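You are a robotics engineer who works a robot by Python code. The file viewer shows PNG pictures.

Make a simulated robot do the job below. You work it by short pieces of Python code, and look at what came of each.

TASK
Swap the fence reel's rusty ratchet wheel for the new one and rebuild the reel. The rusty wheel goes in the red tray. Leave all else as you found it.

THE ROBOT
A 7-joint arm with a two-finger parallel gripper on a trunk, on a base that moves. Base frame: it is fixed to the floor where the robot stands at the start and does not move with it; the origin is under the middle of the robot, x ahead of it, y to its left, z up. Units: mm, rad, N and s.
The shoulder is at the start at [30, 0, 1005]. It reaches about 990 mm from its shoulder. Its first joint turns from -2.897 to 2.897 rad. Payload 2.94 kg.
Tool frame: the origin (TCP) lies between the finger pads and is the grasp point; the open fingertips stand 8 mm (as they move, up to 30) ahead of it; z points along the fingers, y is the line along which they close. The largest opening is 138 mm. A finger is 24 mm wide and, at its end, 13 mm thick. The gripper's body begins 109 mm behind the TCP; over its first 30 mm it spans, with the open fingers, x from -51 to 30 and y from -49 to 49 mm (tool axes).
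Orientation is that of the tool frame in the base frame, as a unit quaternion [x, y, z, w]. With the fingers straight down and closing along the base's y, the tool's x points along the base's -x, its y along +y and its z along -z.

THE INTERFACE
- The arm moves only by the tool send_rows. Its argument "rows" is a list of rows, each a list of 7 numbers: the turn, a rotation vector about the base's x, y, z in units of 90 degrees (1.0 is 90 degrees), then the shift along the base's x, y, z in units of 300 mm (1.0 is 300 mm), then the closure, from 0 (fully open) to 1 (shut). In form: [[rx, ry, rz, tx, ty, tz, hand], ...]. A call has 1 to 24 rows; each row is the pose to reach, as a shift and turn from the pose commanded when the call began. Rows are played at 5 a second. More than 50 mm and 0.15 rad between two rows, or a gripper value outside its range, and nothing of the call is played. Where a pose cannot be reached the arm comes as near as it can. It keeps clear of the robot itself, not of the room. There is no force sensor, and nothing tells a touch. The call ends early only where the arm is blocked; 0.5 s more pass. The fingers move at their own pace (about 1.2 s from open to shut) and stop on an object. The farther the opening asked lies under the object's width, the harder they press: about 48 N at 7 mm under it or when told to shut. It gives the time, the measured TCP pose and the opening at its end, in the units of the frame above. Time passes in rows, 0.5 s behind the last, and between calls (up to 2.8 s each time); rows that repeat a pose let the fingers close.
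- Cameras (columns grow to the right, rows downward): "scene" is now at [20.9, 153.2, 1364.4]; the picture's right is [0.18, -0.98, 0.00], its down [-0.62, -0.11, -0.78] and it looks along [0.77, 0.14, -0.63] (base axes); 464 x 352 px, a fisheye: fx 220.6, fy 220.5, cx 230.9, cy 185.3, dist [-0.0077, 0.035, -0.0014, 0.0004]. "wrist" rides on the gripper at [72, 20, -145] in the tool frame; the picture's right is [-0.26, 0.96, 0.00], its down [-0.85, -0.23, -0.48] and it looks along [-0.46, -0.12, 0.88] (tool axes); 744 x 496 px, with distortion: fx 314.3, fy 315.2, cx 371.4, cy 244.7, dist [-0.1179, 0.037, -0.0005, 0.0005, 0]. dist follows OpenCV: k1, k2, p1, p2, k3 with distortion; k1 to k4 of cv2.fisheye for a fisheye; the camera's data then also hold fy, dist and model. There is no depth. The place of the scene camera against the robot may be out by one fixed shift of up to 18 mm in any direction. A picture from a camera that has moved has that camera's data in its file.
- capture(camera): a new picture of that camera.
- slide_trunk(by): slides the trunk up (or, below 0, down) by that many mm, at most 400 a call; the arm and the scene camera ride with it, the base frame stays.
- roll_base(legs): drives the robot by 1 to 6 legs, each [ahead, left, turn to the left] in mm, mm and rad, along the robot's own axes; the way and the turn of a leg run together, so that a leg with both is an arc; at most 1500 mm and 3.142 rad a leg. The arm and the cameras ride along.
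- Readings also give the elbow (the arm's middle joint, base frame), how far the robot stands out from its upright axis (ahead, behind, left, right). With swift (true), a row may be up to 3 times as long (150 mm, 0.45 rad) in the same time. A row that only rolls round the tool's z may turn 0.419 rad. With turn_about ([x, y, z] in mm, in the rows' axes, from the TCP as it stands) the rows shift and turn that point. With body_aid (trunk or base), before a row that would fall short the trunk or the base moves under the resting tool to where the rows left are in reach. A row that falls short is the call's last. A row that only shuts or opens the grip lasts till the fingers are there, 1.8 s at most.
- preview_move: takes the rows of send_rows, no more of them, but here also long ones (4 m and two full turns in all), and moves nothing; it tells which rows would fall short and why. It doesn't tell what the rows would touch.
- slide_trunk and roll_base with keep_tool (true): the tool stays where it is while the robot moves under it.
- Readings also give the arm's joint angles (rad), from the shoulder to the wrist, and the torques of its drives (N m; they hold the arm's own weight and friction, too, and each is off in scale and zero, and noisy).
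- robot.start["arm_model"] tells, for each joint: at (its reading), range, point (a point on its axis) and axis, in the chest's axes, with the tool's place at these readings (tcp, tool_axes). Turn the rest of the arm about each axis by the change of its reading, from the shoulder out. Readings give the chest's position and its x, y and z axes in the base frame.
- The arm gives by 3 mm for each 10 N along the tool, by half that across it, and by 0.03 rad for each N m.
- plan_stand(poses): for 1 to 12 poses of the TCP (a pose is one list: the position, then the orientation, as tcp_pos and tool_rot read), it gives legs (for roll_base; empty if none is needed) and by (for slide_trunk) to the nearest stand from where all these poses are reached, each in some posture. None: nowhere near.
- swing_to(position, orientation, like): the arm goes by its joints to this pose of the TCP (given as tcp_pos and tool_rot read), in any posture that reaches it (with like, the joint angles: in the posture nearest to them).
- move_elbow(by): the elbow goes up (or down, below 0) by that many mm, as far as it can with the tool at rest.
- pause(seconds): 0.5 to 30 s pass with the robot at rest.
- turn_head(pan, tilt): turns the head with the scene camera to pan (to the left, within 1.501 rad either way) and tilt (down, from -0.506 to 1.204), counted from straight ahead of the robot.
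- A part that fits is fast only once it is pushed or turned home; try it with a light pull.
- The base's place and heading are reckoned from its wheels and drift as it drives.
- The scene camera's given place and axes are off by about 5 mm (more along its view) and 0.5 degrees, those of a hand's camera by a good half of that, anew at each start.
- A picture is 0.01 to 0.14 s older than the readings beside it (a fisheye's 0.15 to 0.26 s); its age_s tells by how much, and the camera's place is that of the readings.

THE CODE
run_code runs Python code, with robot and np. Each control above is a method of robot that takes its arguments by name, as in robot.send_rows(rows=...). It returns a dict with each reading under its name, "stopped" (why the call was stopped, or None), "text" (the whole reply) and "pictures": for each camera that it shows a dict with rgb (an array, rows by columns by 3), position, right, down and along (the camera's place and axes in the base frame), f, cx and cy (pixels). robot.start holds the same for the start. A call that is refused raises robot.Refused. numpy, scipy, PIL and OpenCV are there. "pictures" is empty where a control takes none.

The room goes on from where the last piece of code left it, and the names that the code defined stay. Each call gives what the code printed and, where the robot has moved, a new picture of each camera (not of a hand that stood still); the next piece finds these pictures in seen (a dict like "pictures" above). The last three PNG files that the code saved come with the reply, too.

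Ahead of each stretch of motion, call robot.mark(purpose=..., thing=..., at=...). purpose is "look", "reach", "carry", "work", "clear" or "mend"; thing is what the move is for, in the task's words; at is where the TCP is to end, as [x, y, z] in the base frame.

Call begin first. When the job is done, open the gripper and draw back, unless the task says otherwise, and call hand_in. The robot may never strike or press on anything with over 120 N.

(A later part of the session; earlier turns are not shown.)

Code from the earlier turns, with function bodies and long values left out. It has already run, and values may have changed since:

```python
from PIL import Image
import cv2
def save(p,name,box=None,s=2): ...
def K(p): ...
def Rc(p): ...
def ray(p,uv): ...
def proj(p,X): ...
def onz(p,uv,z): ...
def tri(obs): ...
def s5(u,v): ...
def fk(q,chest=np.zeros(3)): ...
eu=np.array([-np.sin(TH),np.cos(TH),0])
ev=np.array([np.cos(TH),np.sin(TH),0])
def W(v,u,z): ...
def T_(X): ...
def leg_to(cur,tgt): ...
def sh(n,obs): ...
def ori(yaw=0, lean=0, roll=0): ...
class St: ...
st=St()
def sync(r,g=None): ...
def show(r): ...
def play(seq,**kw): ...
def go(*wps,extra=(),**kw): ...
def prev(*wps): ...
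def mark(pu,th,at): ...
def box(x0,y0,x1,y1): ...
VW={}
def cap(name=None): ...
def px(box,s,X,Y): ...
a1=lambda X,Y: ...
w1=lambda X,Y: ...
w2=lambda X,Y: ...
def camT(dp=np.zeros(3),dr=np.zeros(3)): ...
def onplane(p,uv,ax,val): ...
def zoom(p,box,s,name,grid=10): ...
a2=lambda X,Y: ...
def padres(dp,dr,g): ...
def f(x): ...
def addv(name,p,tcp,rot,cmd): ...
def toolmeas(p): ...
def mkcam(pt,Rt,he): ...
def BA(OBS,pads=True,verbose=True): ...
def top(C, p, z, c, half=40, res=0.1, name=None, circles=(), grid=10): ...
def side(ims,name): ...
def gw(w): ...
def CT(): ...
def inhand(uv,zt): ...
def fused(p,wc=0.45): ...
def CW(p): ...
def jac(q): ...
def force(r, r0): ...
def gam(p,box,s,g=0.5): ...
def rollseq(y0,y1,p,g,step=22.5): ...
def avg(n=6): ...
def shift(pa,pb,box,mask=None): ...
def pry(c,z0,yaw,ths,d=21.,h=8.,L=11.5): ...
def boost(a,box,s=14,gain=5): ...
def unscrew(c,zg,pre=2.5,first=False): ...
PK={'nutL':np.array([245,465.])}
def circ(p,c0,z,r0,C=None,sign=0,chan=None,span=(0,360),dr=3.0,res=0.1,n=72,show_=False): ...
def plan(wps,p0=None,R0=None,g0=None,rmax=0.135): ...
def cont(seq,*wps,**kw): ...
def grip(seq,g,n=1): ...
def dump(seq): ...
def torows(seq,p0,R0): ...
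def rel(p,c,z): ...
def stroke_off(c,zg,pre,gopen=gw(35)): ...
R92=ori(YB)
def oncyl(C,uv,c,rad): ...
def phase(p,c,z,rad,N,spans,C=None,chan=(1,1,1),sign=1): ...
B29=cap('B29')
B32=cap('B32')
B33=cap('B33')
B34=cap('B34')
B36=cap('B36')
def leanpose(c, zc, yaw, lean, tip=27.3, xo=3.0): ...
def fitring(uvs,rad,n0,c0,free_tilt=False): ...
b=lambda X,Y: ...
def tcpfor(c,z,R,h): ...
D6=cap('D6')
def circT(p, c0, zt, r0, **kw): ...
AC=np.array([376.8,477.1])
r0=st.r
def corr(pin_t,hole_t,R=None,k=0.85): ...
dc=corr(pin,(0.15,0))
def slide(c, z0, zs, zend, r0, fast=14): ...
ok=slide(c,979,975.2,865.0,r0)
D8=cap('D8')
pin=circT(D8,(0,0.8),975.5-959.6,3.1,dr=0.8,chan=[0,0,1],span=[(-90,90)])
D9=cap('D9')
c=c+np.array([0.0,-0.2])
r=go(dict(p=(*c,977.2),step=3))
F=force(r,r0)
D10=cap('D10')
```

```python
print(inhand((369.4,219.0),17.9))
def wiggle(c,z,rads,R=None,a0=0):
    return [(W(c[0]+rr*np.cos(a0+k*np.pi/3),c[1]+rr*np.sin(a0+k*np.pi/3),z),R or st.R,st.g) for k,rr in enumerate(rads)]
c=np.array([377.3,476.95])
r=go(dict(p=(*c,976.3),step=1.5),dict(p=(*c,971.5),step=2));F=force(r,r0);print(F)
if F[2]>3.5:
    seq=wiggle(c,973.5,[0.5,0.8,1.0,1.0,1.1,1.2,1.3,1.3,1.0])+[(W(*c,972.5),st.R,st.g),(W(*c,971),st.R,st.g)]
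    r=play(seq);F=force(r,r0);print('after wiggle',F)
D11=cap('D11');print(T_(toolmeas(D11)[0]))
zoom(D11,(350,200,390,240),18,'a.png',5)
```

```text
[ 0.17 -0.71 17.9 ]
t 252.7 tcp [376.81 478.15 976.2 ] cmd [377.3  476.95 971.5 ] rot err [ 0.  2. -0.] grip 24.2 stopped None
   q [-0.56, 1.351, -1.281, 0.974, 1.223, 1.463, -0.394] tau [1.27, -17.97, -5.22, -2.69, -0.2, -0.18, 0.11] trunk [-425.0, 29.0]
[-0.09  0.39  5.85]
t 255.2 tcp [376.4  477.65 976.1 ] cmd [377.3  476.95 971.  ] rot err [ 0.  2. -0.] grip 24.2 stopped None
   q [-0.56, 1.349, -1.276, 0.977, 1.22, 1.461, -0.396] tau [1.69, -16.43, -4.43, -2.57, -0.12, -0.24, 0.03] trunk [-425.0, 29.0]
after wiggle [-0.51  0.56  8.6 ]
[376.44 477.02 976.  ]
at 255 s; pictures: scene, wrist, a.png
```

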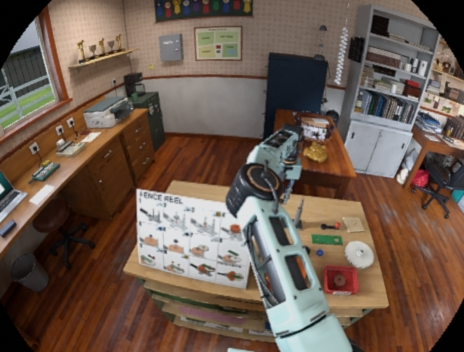

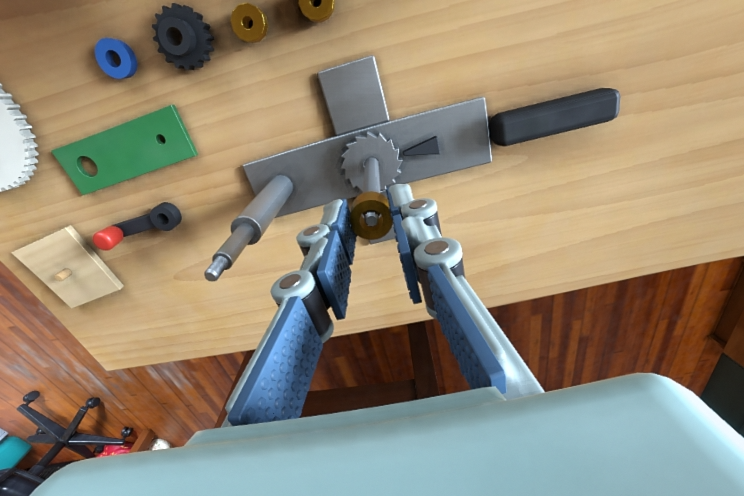

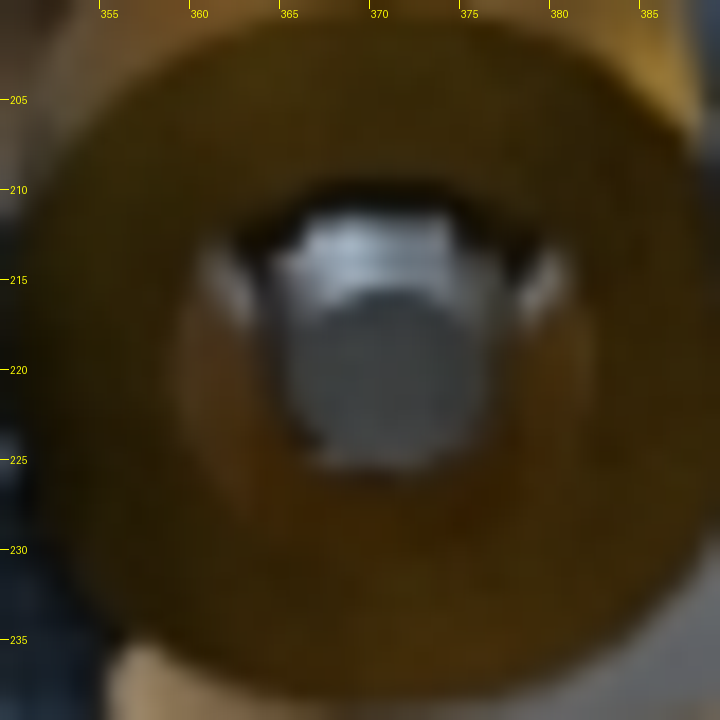

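```python
side([zoom(B36,(345,295,395,370),12,None,5),zoom(B32,(345,250,395,310),12,None,5)],'a.png')
side([gam(B34,(348,186,394,242),14),gam(D6,(348,186,394,242),14,0.4)],'b.png')
side([gam(B33,(344,186,398,242),14),gam(D11,(348,186,394,242),14)],'c.png')
```

```text
at 255 s; pictures: a.png, b.png, c.png
```

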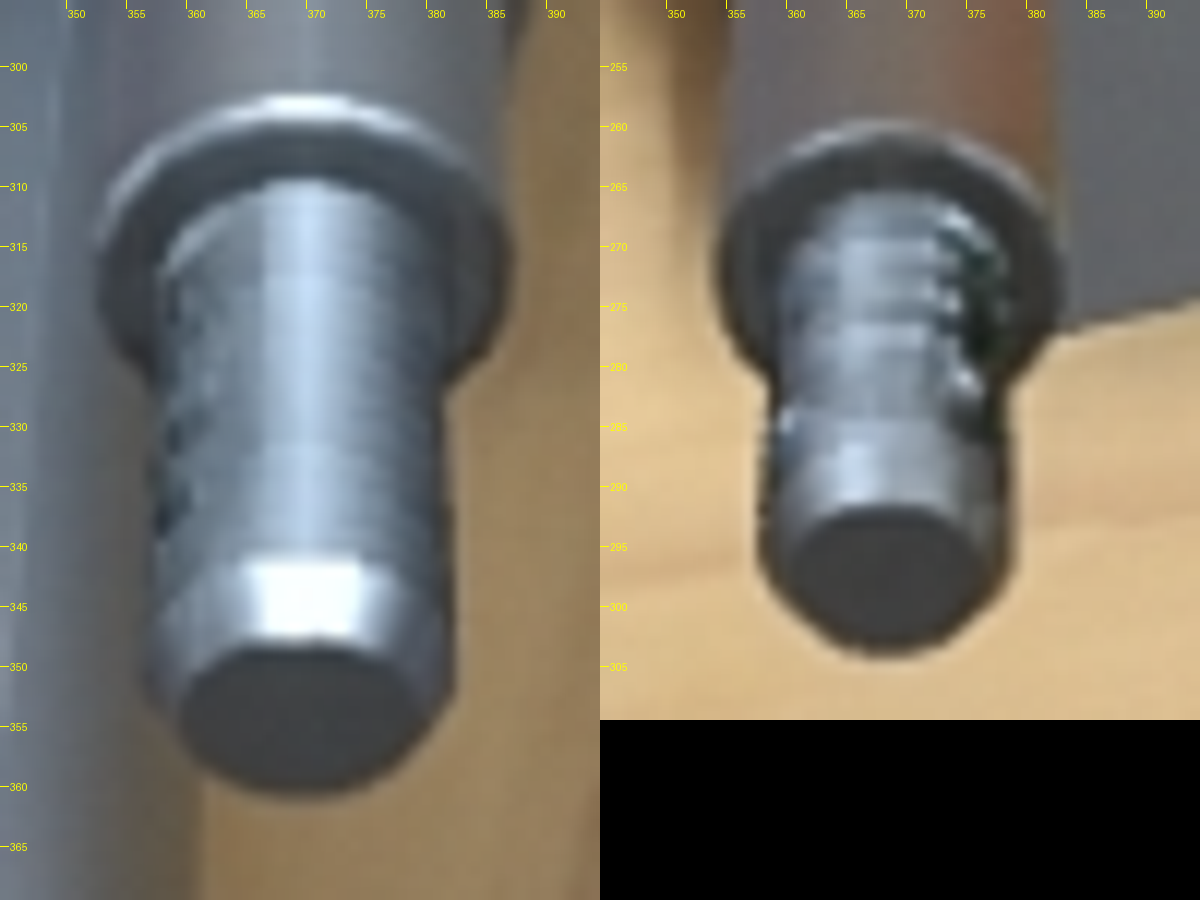

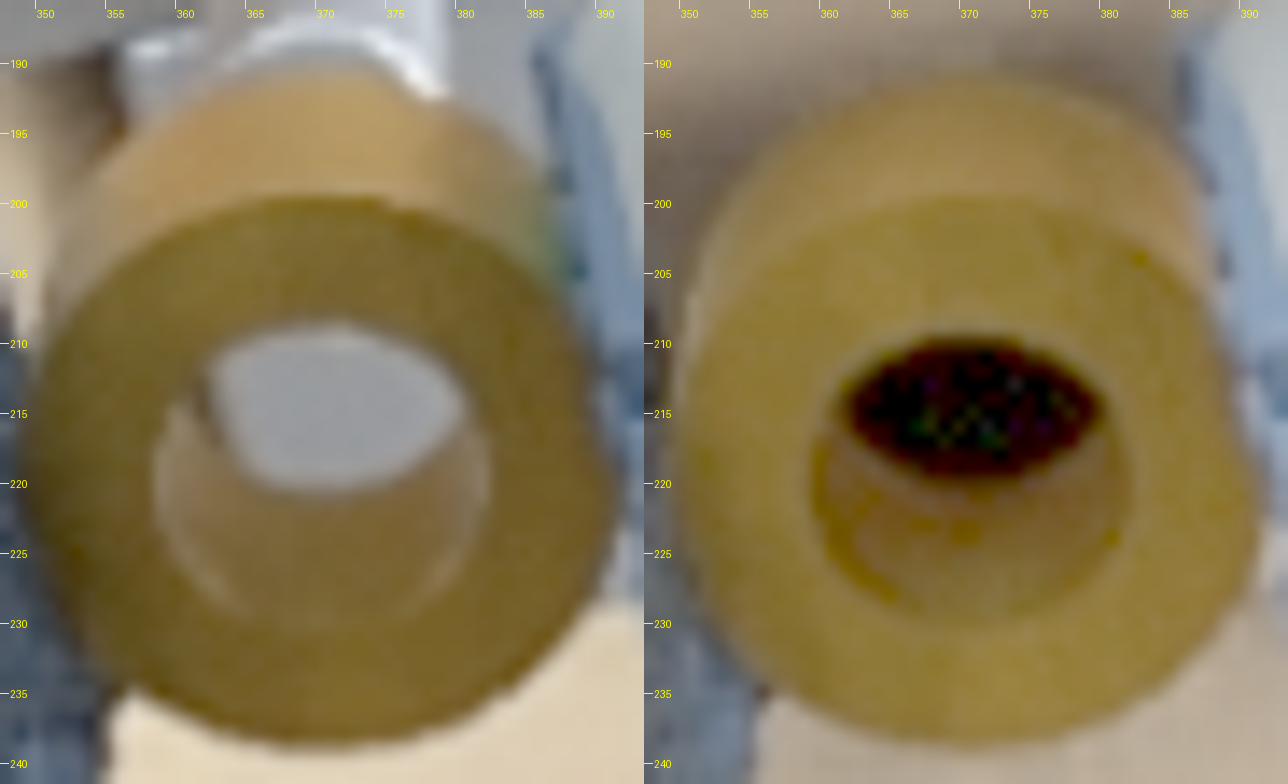

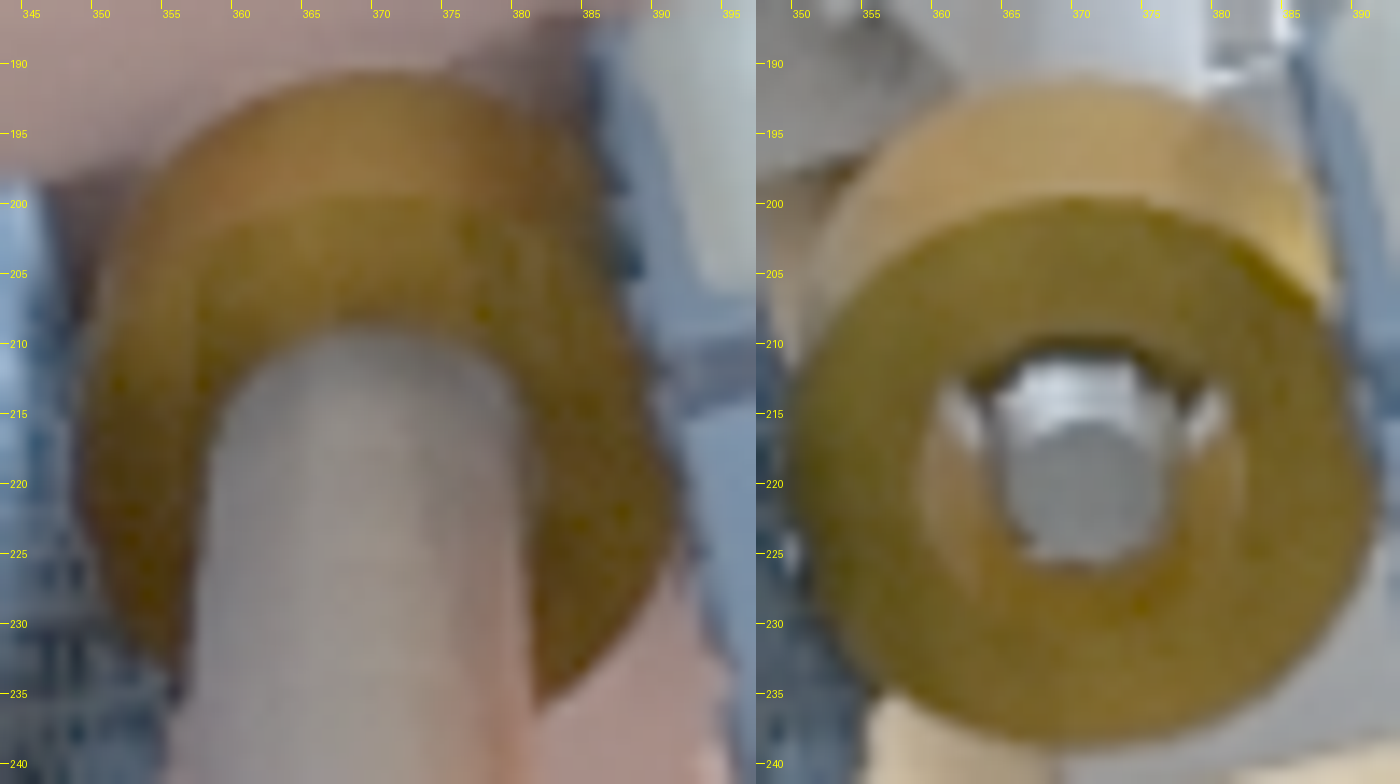

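```python
def axz(uv,xy=(0,0)):
    # tool z at which the ray passes the vertical line x,y (least squares along the ray's horizontal direction)
    C=CT();d=ray(C,uv);o=C['position'];t=((np.array(xy)-o[:2])@d[:2])/(d[:2]@d[:2]);return o+d*t
for nm,p,sh_,tp_,lr in (('B36',B36,(369.7,316.9),(369.4,354.7),((352,316.9),(387.4,316.9))),('B32',B32,(368.5,271.9),(368.2,298.1),((353.8,271.9),(383.3,271.9)))):
    pt,Rt=fused(p);zt=pt[2]-959.6;T0=inhand(tp_,zt);S_=axz(sh_,T0[:2]);print(nm,T0,S_,'pin length',S_[2]-T0[2],'axle dia',np.linalg.norm(inhand(lr[0],S_[2])-inhand(lr[1],S_[2])))
for zt in (15,16,17):
    n,f_=inhand((370.3,199.5),zt),inhand((370.3,238.7),zt);cc=(n+f_)/2;hn,hf=inhand((370.3,208.8),zt),inhand((370.3,230.4),zt)
    print(zt,cc,'dia',np.linalg.norm(n-f_),'hole',np.linalg.norm(hn-hf),np.linalg.norm(inhand((358.5,219.5),zt)-inhand((382.4,219.5),zt)),'bottom',axz((370.3,190.8),n[:2])[2],axz((370.3,220.5),hf[:2])[2])
for zt in (15,16,17): print(zt,'pin now',inhand((370.9,220.6),zt),'hole',inhand((370.5,219.7),16))
```

```text
B36 [ -2.84  -1.23 -74.16] [ -2.85  -1.17 -57.39] pin length 16.770257443811417 axle dia 12.14572674829524
B32 [ -1.2   -1.31 -49.05] [ -1.2  -1.3 -31.9] pin length 17.149766900941486 axle dia 12.098000836723902
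15 [ 0.89 -0.01 15.  ] dia 22.95044973156233 hole 12.653727751972236 12.841267452275146 bottom 28.853994509035715 28.14067003338809
16 [ 0.45 -0.12 16.  ] dia 23.098894394653488 hole 12.735572699455135 12.924325415971378 bottom 29.943602842267296 29.225664548036548
17 [ 0.02 -0.24 17.  ] dia 23.24733905774466 hole 12.817417646938027 13.007383379667612 bottom 31.033211175498877 30.310659062685033
15 pin now [ 0.29  0.17 15.  ] hole [ 0.43 -0.02 16.  ]
16 pin now [-0.14  0.05 16.  ] hole [ 0.43 -0.02 16.  ]
17 pin now [-0.57 -0.06 17.  ] hole [ 0.43 -0.02 16.  ]
at 255 s; pictures: none, as the robot has not moved
```

```python
ZPL=961.3
seq=[(W(v,476.9,z),st.R,st.g) for v,z in [(377.2,973.0),(376.8,973.8),(376.3,973.8),(375.8,973.8),(375.4,973.8),(375.1,973.8),(375.3,973.3),(376.0,972.3),(376.6,971)]]
r=play(seq);F=force(r,r0);print(F)
D12=cap('D12');print(T_(toolmeas(D12)[0]))
side([gam(D12,(348,186,394,242),14),gam(D11,(348,186,394,242),14)],'a.png')
```

```text
t 257.3 tcp [375.87 478.25 971.8 ] cmd [376.6 476.9 971. ] rot err [-2.  2. -0.] grip 24.2 stopped None
   q [-0.565, 1.351, -1.271, 0.99, 1.218, 1.452, -0.4] tau [0.8, -20.51, -7.48, -3.23, -0.18, -0.06, 0.02] trunk [-425.0, 29.0]
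[0.29 0.24 0.72]
[375.71 477.39 971.25]
at 257 s; pictures: scene, wrist, a.png
```

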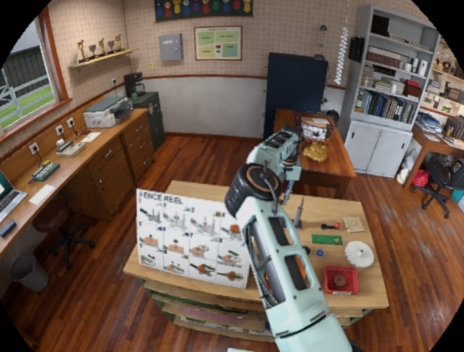

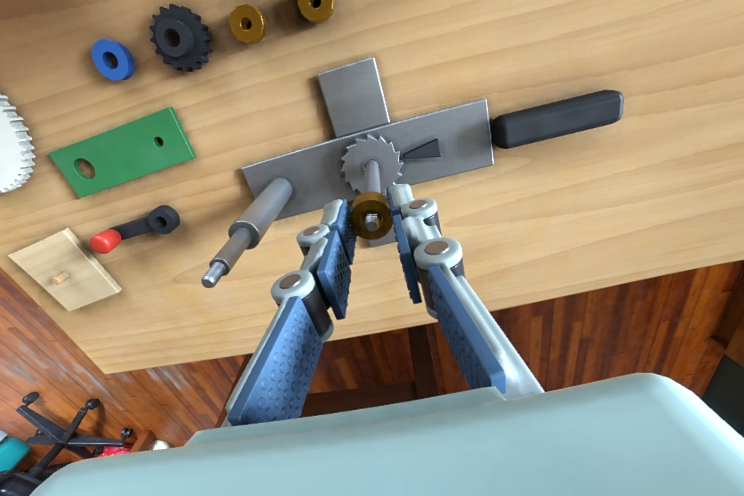

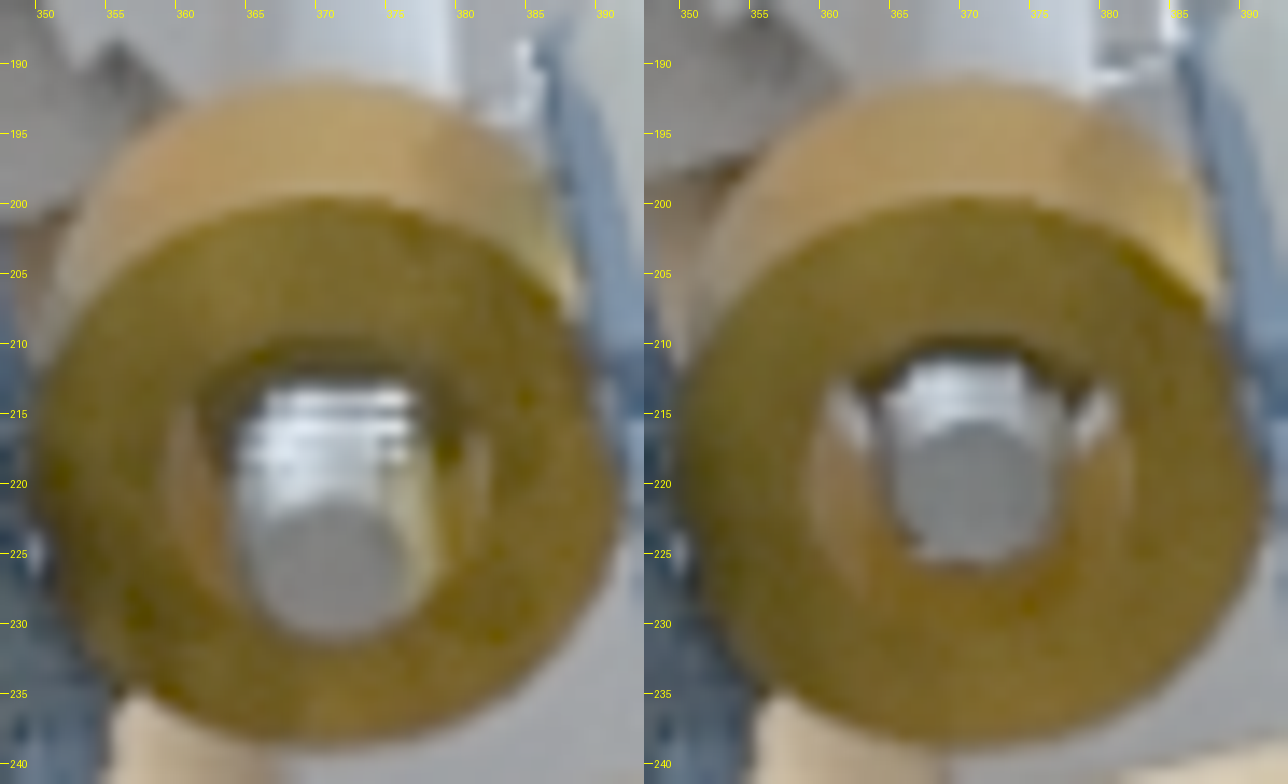

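```python
print('pin',inhand((370.7,226.4),971.3-ZPL))
c=np.array([376.6,477.1])
r=go(dict(p=(*c,960),step=6),dict(p=(*c,875),step=15),dict(p=(*c,864.8),step=4));print('end F',force(r,r0))
D13=cap('D13');print(T_(toolmeas(D13)[0]))
r=play(grip([],gw(36)));D14=cap('D14')
mark('reach','orange spool of the fence reel',(*PK['spool'],900.6))
seq=plan([dict(p=(*c,890),step=14),dict(p=(*c,965),R=ori(8),step=35),dict(p=(*c,1012),R=ori(22),step=35,rad=14),dict(p=(*PK['spool'],1000),R=ori(82),g=gw(50),step=44,rad=45),dict(p=(*PK['spool'],925),R=R92,step=32),dict(p=(*PK['spool'],900.6),step=10)])
seq=grip(seq,1.0,2);print(len(seq))
r=play(seq);D15=cap('D15')
print('now',circT(D15,(0,0),15.5,6.4,dr=1.0),circT(D15,(0,0),30.7,75,dr=2,span=[(-160,-10+0),(-10,60),(120,200)]))
print('then',circT(B29,(0,0),15.5,6.4,dr=1.0),circT(B29,(0,0),30.7,75,dr=2,span=[(-160,-10),(-10,60),(120,200)]))
side([zoom(D14,(300,130,450,290),5,None),zoom(D15,(300,130,450,290),5,None)],'a.png')
```

```text
pin [-0.72 -0.22 10.  ]
t 259.9 tcp [375.92 478.47 869.1 ] cmd [376.6 477.1 864.8] rot err [ 1. -6. -0.] grip 24.2 stopped None
   q [-0.553, 1.497, -1.206, 0.983, 1.302, 1.307, -0.414] tau [0.84, -18.7, -5.88, -1.95, -0.22, 0.14, 0.1] trunk [-425.0, 29.0]
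end F [1.32 0.28 3.9 ]
[375.83 477.88 868.45]
t 260.7 tcp [376.45 477.46 865.5 ] cmd [376.6 477.1 864.8] rot err [-2.  2. -0.] grip 36.8 stopped None
   q [-0.546, 1.503, -1.204, 0.97, 1.299, 1.312, -0.405] tau [-0.36, -21.54, -6.89, -3.06, 0.09, 0.01, -0.03] trunk [-425.0, 29.0]
22
t 266.0 tcp [115.12 436.22 901.6 ] cmd [115.  435.  900.6] rot err [-2. -1. -0.] grip 36.1 stopped None
   q [-0.956, 1.009, -1.096, 2.168, 1.286, 0.901, -2.576] tau [0.77, -12.7, -6.41, -3.17, -0.2, -0.16, 0.12] trunk [-425.0, 29.0]
now (array([ 0.27, -0.13, 15.5 ]), np.float64(6.311292019819851), np.float64(0.003866032618907056)) (array([ 0.49,  0.22, 30.7 ]), np.float64(74.4383866248728), np.float64(0.10709915426370031))
then (array([ 0.03, -0.19, 15.5 ]), np.float64(6.340076885293775), np.float64(0.0034506431347547384)) (array([ 0.36, -0.13, 30.7 ]), np.float64(74.89703730391402), np.float64(0.09049237454018311))
at 266 s; pictures: scene, wrist, a.png
```

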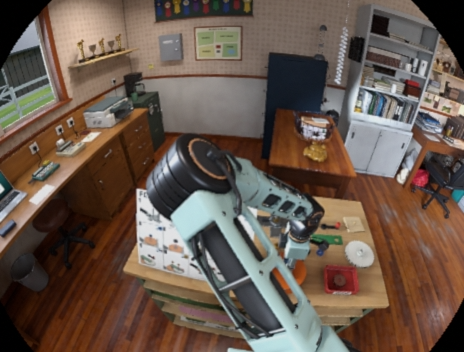

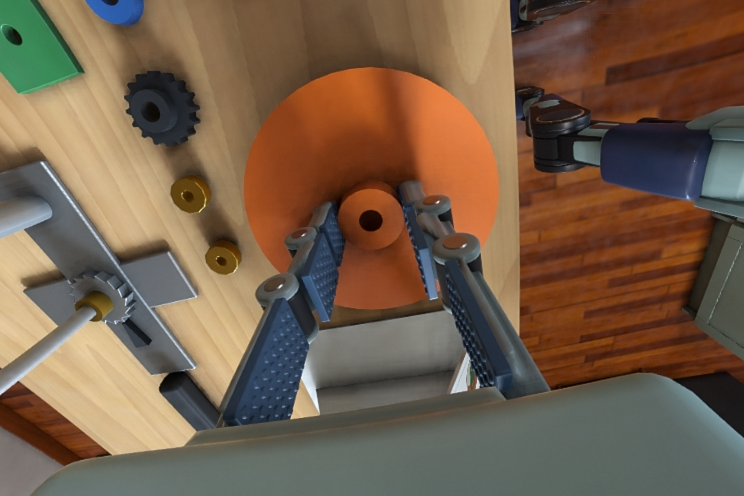

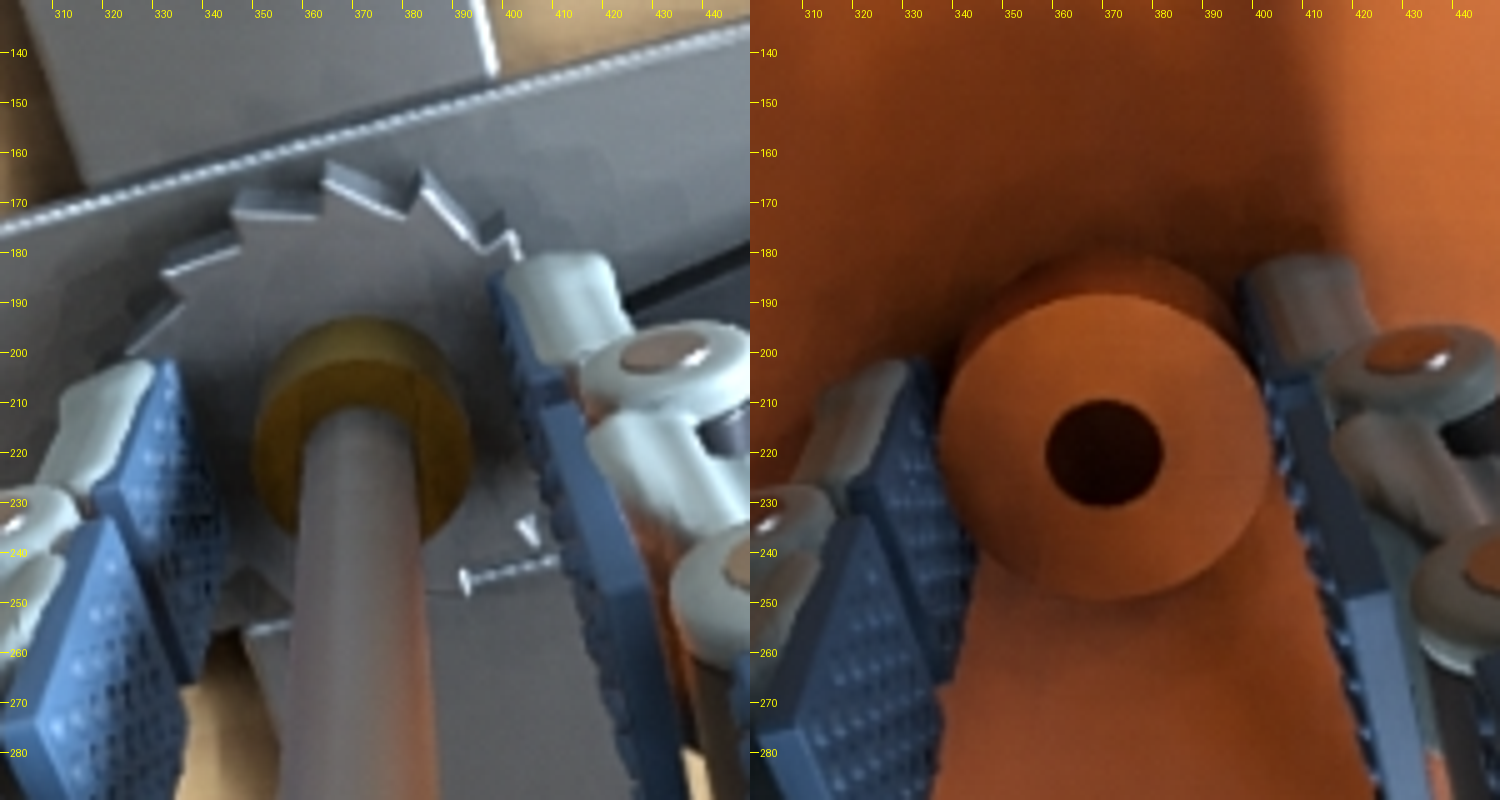

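```python
from PIL import ImageDraw
PINS={'L':(np.array([376.6,477.4]),961.5),'R':(np.array([379.8,387.4]),979.5)}
cand={'L':['B2','B7','B9','B11','B12','B15','B19','B20','B23','B24','B27','B28','B32','B36','D12'],'R':['B2','B3','B7','B8','B11','B12','B15','B16','B19','B21','B23','B25','B29','B32','B34','D7','D12']}
PO={}
tiles=[]
for k,names in cand.items():
    c0,z=PINS[k]
    for nm in names:
        p=VW[nm];C=CW(p)
        a=top(C,p,z,c0,8,0.08,None,grid=None).astype('f4')
        # the flat top is the most even disc with the sharpest rim
        g=cv2.GaussianBlur(a,(0,0),2);gx=np.stack([cv2.Sobel(g[...,i],cv2.CV_32F,1,0) for i in range(3)],-1);gy=np.stack([cv2.Sobel(g[...,i],cv2.CV_32F,0,1) for i in range(3)],-1)
        mag=np.sqrt(np.sqrt((gx**2+gy**2).sum(-1)));yy,xx=np.mgrid[-50:51,-50:51];rr=np.hypot(xx,yy)*0.08
        ring=(np.abs(rr-3.15)<0.15).astype('f4');disc=(rr<2.3).astype('f4');ker=ring/ring.sum()-disc/disc.sum()
        sc=cv2.filter2D(mag,-1,ker);sub=sc[65:135,65:135];i,j=np.unravel_index(sub.argmax(),sub.shape);i+=65;j+=65
        cc=np.array([c0[0]+8-(i+.5)*0.08,c0[1]+8-(j+.5)*0.08]);PO[(k,nm)]=proj(C,W(*cc,z))
        im=Image.fromarray((255*(a/255)**0.7).astype('u1'));d=ImageDraw.Draw(im);R_=3.15/0.08;d.ellipse([j-R_,i-R_,j+R_,i+R_],outline=(255,0,0));d.text((2,2),'%s %s %.1f %.1f'%(k,nm,*cc),fill=(255,255,0));tiles.append(im)
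def montage(tiles,name,nc=8):
    w,h=tiles[0].size;o=Image.new('RGB',(w*nc,h*((len(tiles)+nc-1)//nc)))
    for i,t in enumerate(tiles): o.paste(t,((i%nc)*w,(i//nc)*h))
    o.save(name)
montage(tiles,'a.png')
```

```text
at 266 s; pictures: a.png
```

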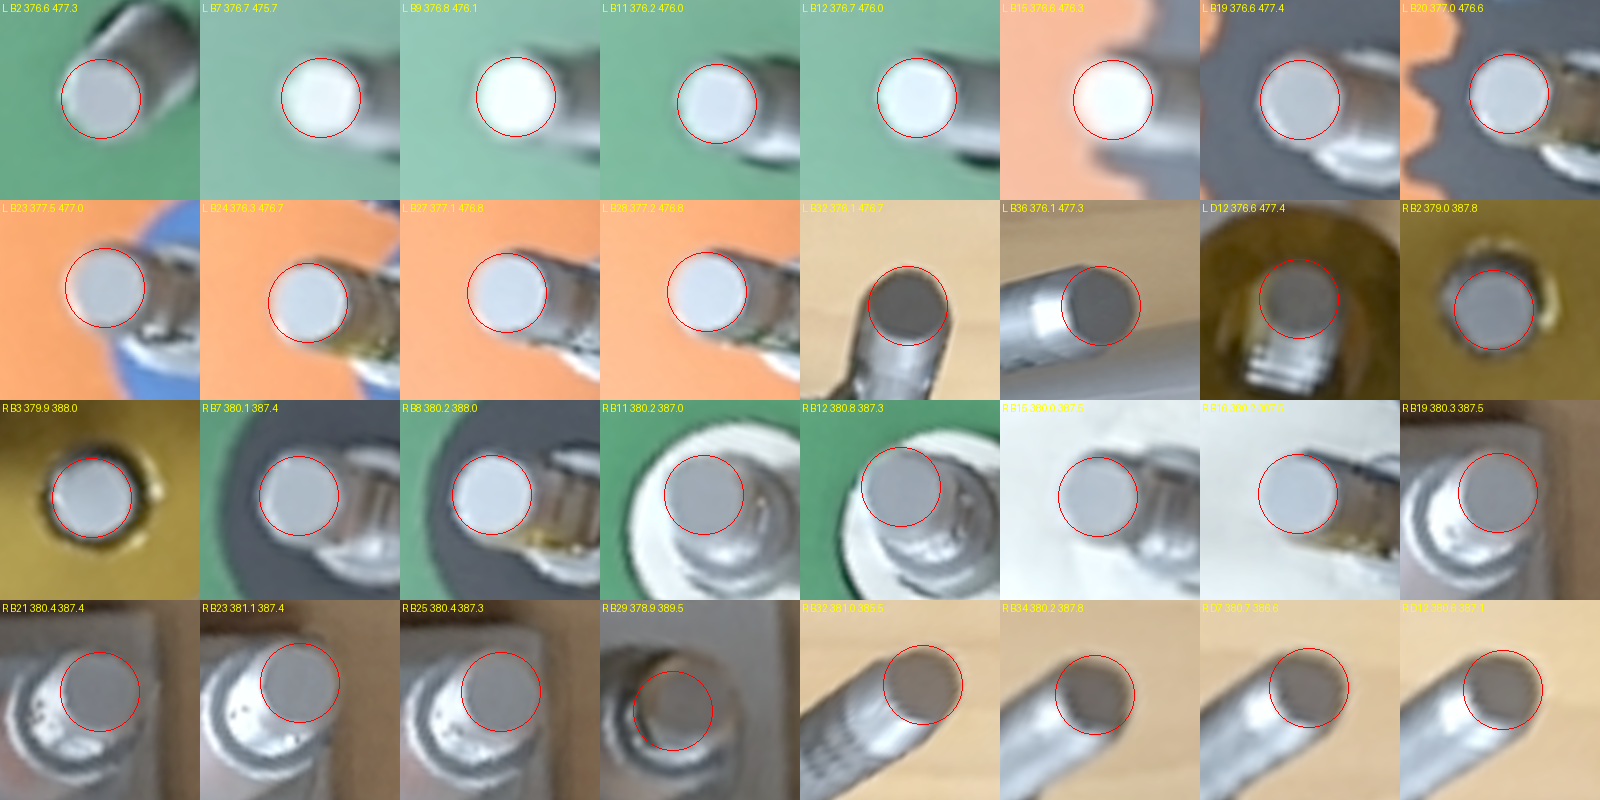

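```python
print(st.p, st.g, T_(st.p))
print({k:v for k,v in st.r.items() if k not in('pictures','text')})
print(sorted(VW.keys()))
```

```text
[575.83 244.43 900.6 ] 1.0 [115.  435.  900.6]
{'stopped': None, 'time_s': 266.0, 'tcp_pos': [576.2, 245.6, 901.6], 'tool_rot': [-0.643, 0.766, -0.001, 0.0], 'grip_width': 36.1, 'joint angles': [-0.956, 1.009, -1.096, 2.168, 1.286, 0.901, -2.576], 'joint torques': [0.77, -12.7, -6.41, -3.17, -0.2, -0.16, 0.12], 'elbow': [438.6, 489.5, 1384.0], "joints allow a turn about the tool's z of": [5.585, -2.443], 'trunk travel left (down, up)': [-425.0, 29.0], 'robot x, y, heading': [160.0, 305.3, -0.207], 'stands out': [472.0, 283.0, 314.0, 283.0], 'chest position': [157.6, 306.6, 1204.6], 'chest axes': [[0.9789, -0.2044, 0.0001], [0.2044, 0.9789, 0.0], [-0.0001, 0.0, 1.0]], 'head pan, tilt': [0.178, 0.677]}
['A1', 'A10', 'A11', 'A12', 'A13', 'A14', 'A15', 'A16', 'A2', 'A3', 'A4', 'A5', 'A6', 'A7', 'A8', 'A9', 'B1', 'B10', 'B11', 'B12', 'B13', 'B14', 'B15', 'B16', 'B17', 'B18', 'B19', 'B2', 'B20', 'B21', 'B22', 'B23', 'B24', 'B25', 'B26', 'B27', 'B28', 'B29', 'B3', 'B30', 'B31', 'B32', 'B33', 'B34', 'B35', 'B36', 'B37', 'B38', 'B39', 'B40', 'B41', 'B42', 'B5', 'B6', 'B7', 'B8', 'B9', 'D1', 'D10', 'D11', 'D12', 'D13', 'D14', 'D15', 'D2', 'D3', 'D4', 'D5', 'D6', 'D7', 'D8', 'D9', 'W1', 'W2']
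at 266 s; pictures: none, as the robot has not moved
```

```python
Image.fromarray(VW['D15']['rgb']).save('d15.png')
Image.fromarray(VW['B29']['rgb']).save('b29.png')
s=robot.capture(camera='scene')['pictures']['scene']
Image.fromarray(s['rgb']).resize((928,704),Image.BICUBIC).save('sc.png')
```

```text
at 266 s; pictures: d15.png, b29.png, sc.png
```

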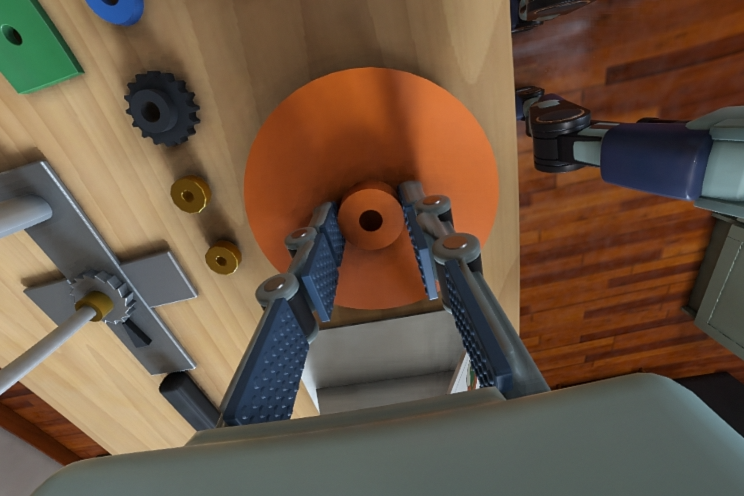

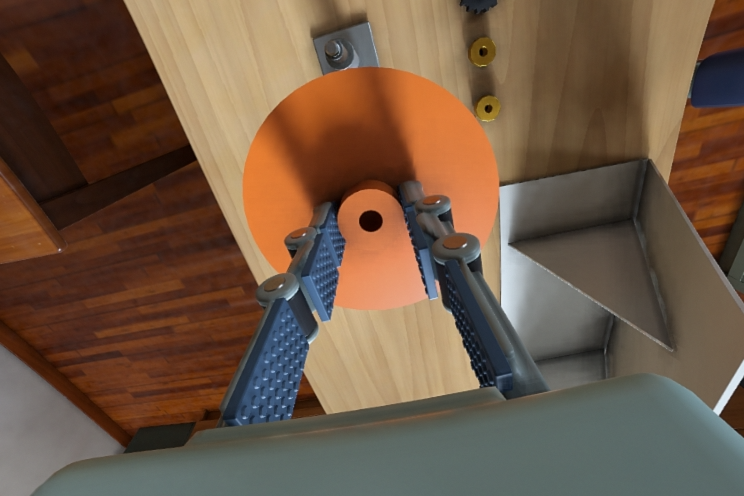

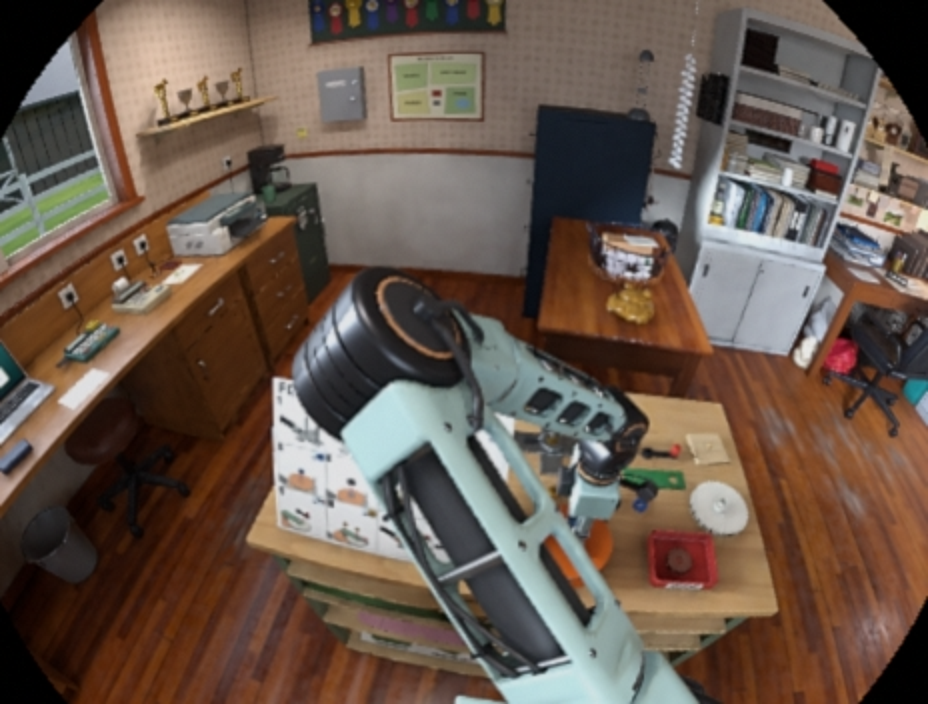

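```python
for n in ['B28','B29','D13','D14']:
    print(n,T_(VW[n]['cmd'][0]),T_(VW[n]['tcp']),T_(fused(VW[n])[0]))
mark('carry','spool',(376.6,477.0,931))
r=go(dict(p=(115,435,940),step=24,rad=25),dict(p=(250,457,1060),rad=50),dict(p=(376.6,477.0,1054),rad=4),dict(p=(376.6,477.0,1049),step=5))
p=cap('D16');r16=r
print(T_(p['tcp']),T_(fused(p)[0]))
print('spool shift',shift(VW['B29'],p,(345,195,400,245)),'pinR shift',shift(VW['B29'],p,(312,22,385,66)))
side([zoom(VW['B29'],(300,10,400,90),6,None),zoom(p,(300,10,400,90),6,None)],'a.png')
```

```text
B28 [376.8 477.4 930. ] [376.88 478.77 931.6 ] [376.83 477.77 930.49]
B29 [ 376.8  477.4 1049. ] [ 376.69  478.22 1050.4 ] [ 376.8   477.74 1049.22]
D13 [376.6 477.1 864.8] [375.92 478.47 869.1 ] [376.17 477.53 866.8 ]
D14 [376.6 477.1 864.8] [376.45 477.46 865.5 ] [376.55 477.09 864.85]
t 268.8 tcp [ 376.2   476.69 1050.6 ] cmd [ 376.6  477.  1049. ] rot err [-2. -1. -0.] grip 36.1 stopped None
   q [-0.527, 1.183, -1.169, 0.932, 1.025, 1.501, -1.909] tau [-0.04, -24.34, -7.29, -5.82, -0.05, -0.22, 0.02] trunk [-425.0, 29.0]
[ 376.2   476.69 1050.6 ] [ 376.48  476.97 1049.58]
spool shift [ 0.03 -0.29] pinR shift [-0.    0.77]
at 269 s; pictures: scene, wrist, a.png
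```

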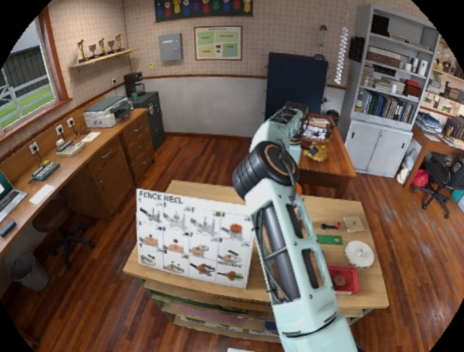

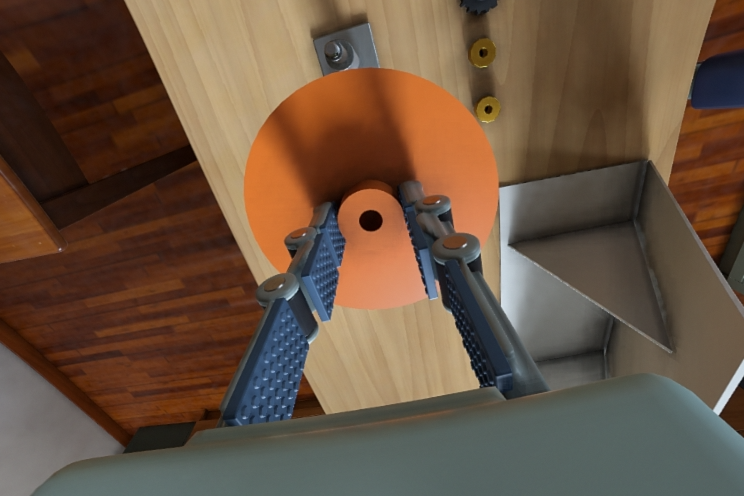

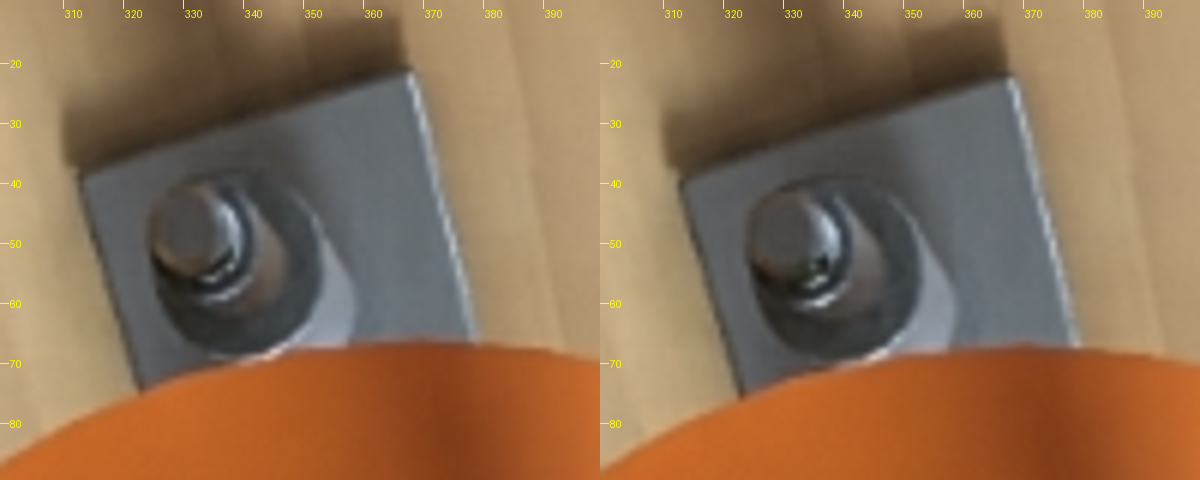

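```python
for n in ['B28','B29','D15','D16']:
    p=VW[n]
    f=circT(p,(0,0),31.0,70,span=[(0,60),(120,240),(300,360)],dr=5,chan=(1,-0.5,-0.5))
    b=circT(p,(0,0),10.0,6.3,dr=2,chan=(-1,0,0))
    h=circT(p,(0,0),10.0,18,dr=2,span=[(0,40),(140,220),(320,360)])
    print(n,'flange',np.round(f[0],2),round(f[1],2),round(f[2],2),'bore',np.round(b[0],2),round(b[1],2),round(b[2],2),'hub',np.round(h[0],2),round(h[1],2),round(h[2],2))
print('pin R top shift',shift(VW['B29'],VW['D16'],(322,38,342,58)))
C=CW(VW['D16'])
uv=proj(C,W(380,387.4,979.5));print(uv,proj(C,W(381,387.4,979.5))-uv,proj(C,W(380,388.4,979.5))-uv,proj(C,W(380,387.4,980.5))-uv)
side([top(CW(VW[n]),VW[n],979.5,(380,387.4),12,0.04,None,[(380.1,387.4,3.9)],5) for n in ['B29','D16']],'a.png')
print(PO)
```

```text
B28 flange [ 0.18 -0.14 31.  ] 75.15 0.09 bore [ 2.94 -0.11 10.  ] 6.84 0.73 hub [ 0.89  0.33 10.  ] 18.9 0.14
B29 flange [ 0.24 -0.13 31.  ] 75.02 0.1 bore [ 2.43  0.46 10.  ] 6.11 0.01 hub [ 0.98  0.42 10.  ] 18.79 0.19
D15 flange [ 0.34  0.15 31.  ] 74.63 0.1 bore [ 2.66  0.52 10.  ] 6.08 0.01 hub [ 0.75  0.46 10.  ] 19.08 0.21
D16 flange [ 0.2  0.1 31. ] 74.63 0.11 bore [ 2.63  0.53 10.  ] 6.06 0.01 hub [ 0.73  0.34 10.  ] 19.12 0.25
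pin R top shift [-0.38  0.83]
[330.41  48.18] [-1.64  0.45] [0.46 1.82] [-0.2  -0.15]
{('L', 'B2'): array([231.72, 182.31]), ('L', 'B7'): array([400.36, 304.25]), ('L', 'B9'): array([400.09, 300.39]), ('L', 'B11'): array([388.4 , 256.42]), ('L', 'B12'): array([389.09, 288.28]), ('L', 'B15'): array([400.76, 303.54]), ('L', 'B19'): array([370.18, 204.53]), ('L', 'B20'): array([369.8, 231.1]), ('L', 'B23'): array([368.8 , 213.83]), ('L', 'B24'): array([370.23, 248.03]), ('L', 'B27'): array([369.48, 265.73]), ('L', 'B28'): array([369.33, 265.9 ]), ('L', 'B32'): array([368.17, 297.7 ]), ('L', 'B36'): array([369.81, 354.61]), ('L', 'D12'): array([371.49, 226.2 ]), ('R', 'B2'): array([370.79, 209.87]), ('R', 'B3'): array([370.17, 218.95]), ('R', 'B7'): array([370.02, 210.16]), ('R', 'B8'): array([370.58, 232.79]), ('R', 'B11'): array([348.23, 132.07]), ('R', 'B12'): array([339.3 , 147.12]), ('R', 'B15'): array([369.93, 208.16]), ('R', 'B16'): array([369.4 , 249.97]), ('R', 'B19'): array([315.46,  37.79]), ('R', 'B21'): array([318.14,  39.42]), ('R', 'B23'): array([307.97,  33.4 ]), ('R', 'B25'): array([315.83,  37.91]), ('R', 'B29'): array([332.74,  49.88]), ('R', 'B32'): array([131.4, 378.7]), ('R', 'B34'): array([225.7 , 254.98]), ('R', 'D7'): array([211.05, 274.93]), ('R', 'D12'): array([206.69, 283.24])}
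at 269 s; pictures: a.png
```

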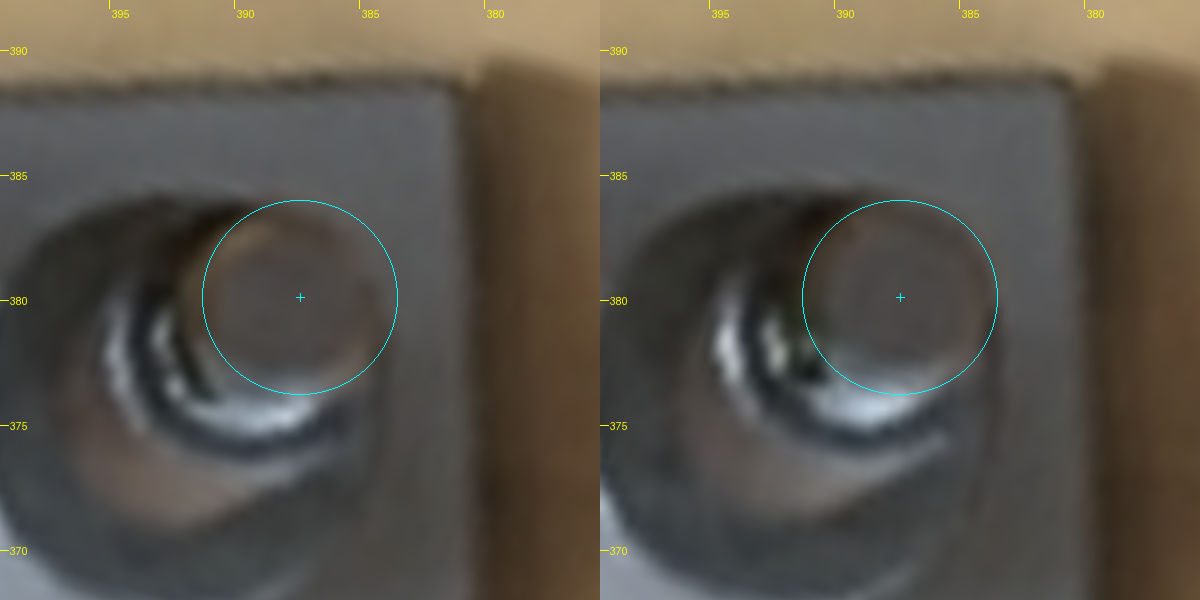

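```python
c=(376.8,477.1)
r=go(dict(p=(*c,1040),step=4),dict(p=(*c,1030),step=5),dict(p=(*c,1021.5),step=2.5));F=force(r,r16);print('F',F)
p=cap('D17');print(shift(VW['D16'],p,(345,195,400,245)))
if F[2]<4.5 and np.linalg.norm(shift(VW['D16'],p,(345,195,400,245)))<0.6:
    r=go(dict(p=(*c,940),step=16),dict(p=(*c,931.3),step=4));r18=r
    p=cap('D18');print('shift',shift(VW['D16'],p,(345,195,400,245)))
    side([zoom(VW['B28'],(330,170,420,290),5,None),zoom(p,(330,170,420,290),5,None)],'a.png')
```

```text
t 271.0 tcp [ 377.03  478.09 1021.5 ] cmd [ 376.8  477.1 1021.5] rot err [-2. -1.  2.] grip 36.1 stopped None
   q [-0.532, 1.211, -1.141, 0.958, 1.03, 1.45, -1.918] tau [0.7, -23.75, -7.81, -5.99, -0.11, -0.19, 0.05] trunk [-425.0, 29.0]
F [-0.09  0.77  0.43]
[0.03 0.05]
t 273.0 tcp [376.58 477.79 933.1 ] cmd [376.8 477.1 931.3] rot err [-3.  0. -0.] grip 36.1 stopped None
   q [-0.532, 1.321, -1.08, 1.002, 1.08, 1.312, -1.944] tau [0.64, -24.12, -7.84, -4.7, -0.02, -0.25, -0.01] trunk [-425.0, 29.0]
shift [-0.53 -1.49]
at 273 s; pictures: scene, wrist, a.png
```

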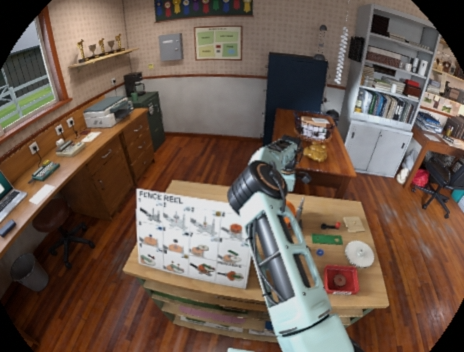

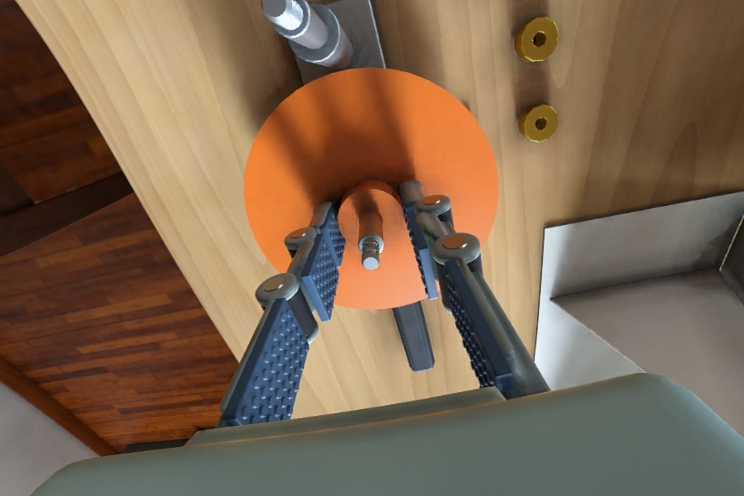

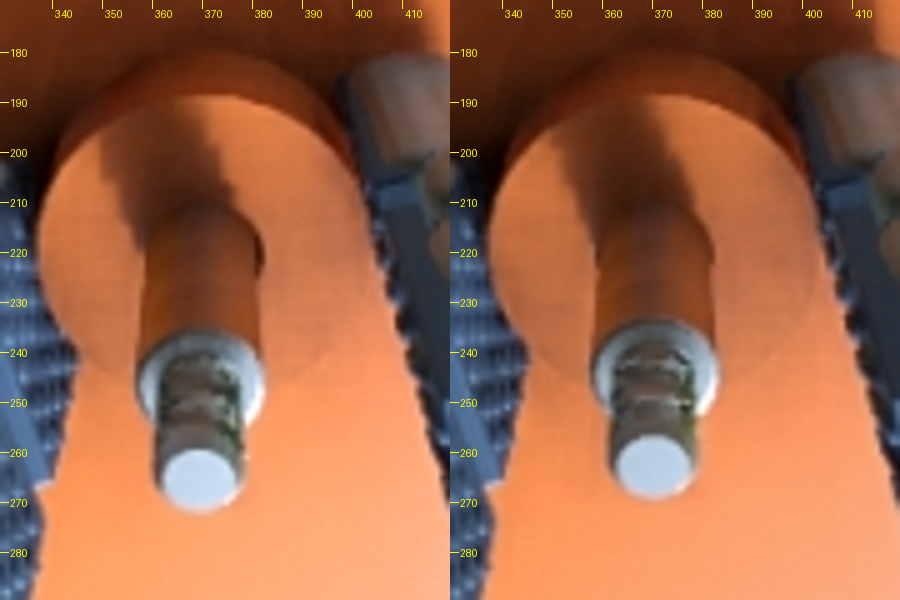

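```python
mark('clear','spool',(376.8,477.1,1000))
r=play([(st.p,st.R,gw(46))]);p=cap('D19')
for n in ['B27','B28','D18','D19']:
    q=VW[n];print(n,T_(q['cmd'][0]),q['grip'])
    f=circT(q,(0,0),31.0,75,span=[(0,60),(120,240),(300,360)],dr=3,chan=(1,-0.5,-0.5));print(np.round(f[0],2),round(f[1],2))
print('pin shift',shift(VW['B27'],p,(358,250,382,275)))
side([zoom(VW['B27'],(330,170,420,290),5,None),zoom(p,(330,170,420,290),5,None)],'a.png')
for n in ['B22','B23','B24','B25','B26']: print(n,T_(VW[n]['cmd'][0]),VW[n]['grip'])
```

```text
t 273.7 tcp [376.64 477.5  932.4 ] cmd [376.8 477.1 931.3] rot err [-2. -1.  2.] grip 46.5 stopped None
   q [-0.534, 1.319, -1.079, 1.005, 1.082, 1.311, -1.948] tau [0.09, -21.82, -6.3, -3.62, -0.12, -0.29, 0.05] trunk [-425.0, 29.0]
B27 [376.8 477.4 930. ] 50.8
[ 0.33 -0.38 31.  ] 75.01
B28 [376.8 477.4 930. ] 35.8
[ 0.15 -0.13 31.  ] 75.16
D18 [376.8 477.1 931.3] 36.1
[ 0.28  0.07 31.  ] 74.62
D19 [376.8 477.1 931.3] 46.5
[ 0.4  -0.29 31.  ] 74.24
pin shift [ 0.05 -1.91]
B22 [240.  350.  860.6] 39.5
B23 [376.6 477.3 985. ] 39.5
B24 [376.8 477.4 944.8] 30.0
B25 [376.8 477.4 998. ] 30.0
B26 [238.  285.  850.6] 42.8
at 274 s; pictures: scene, wrist, a.png
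```

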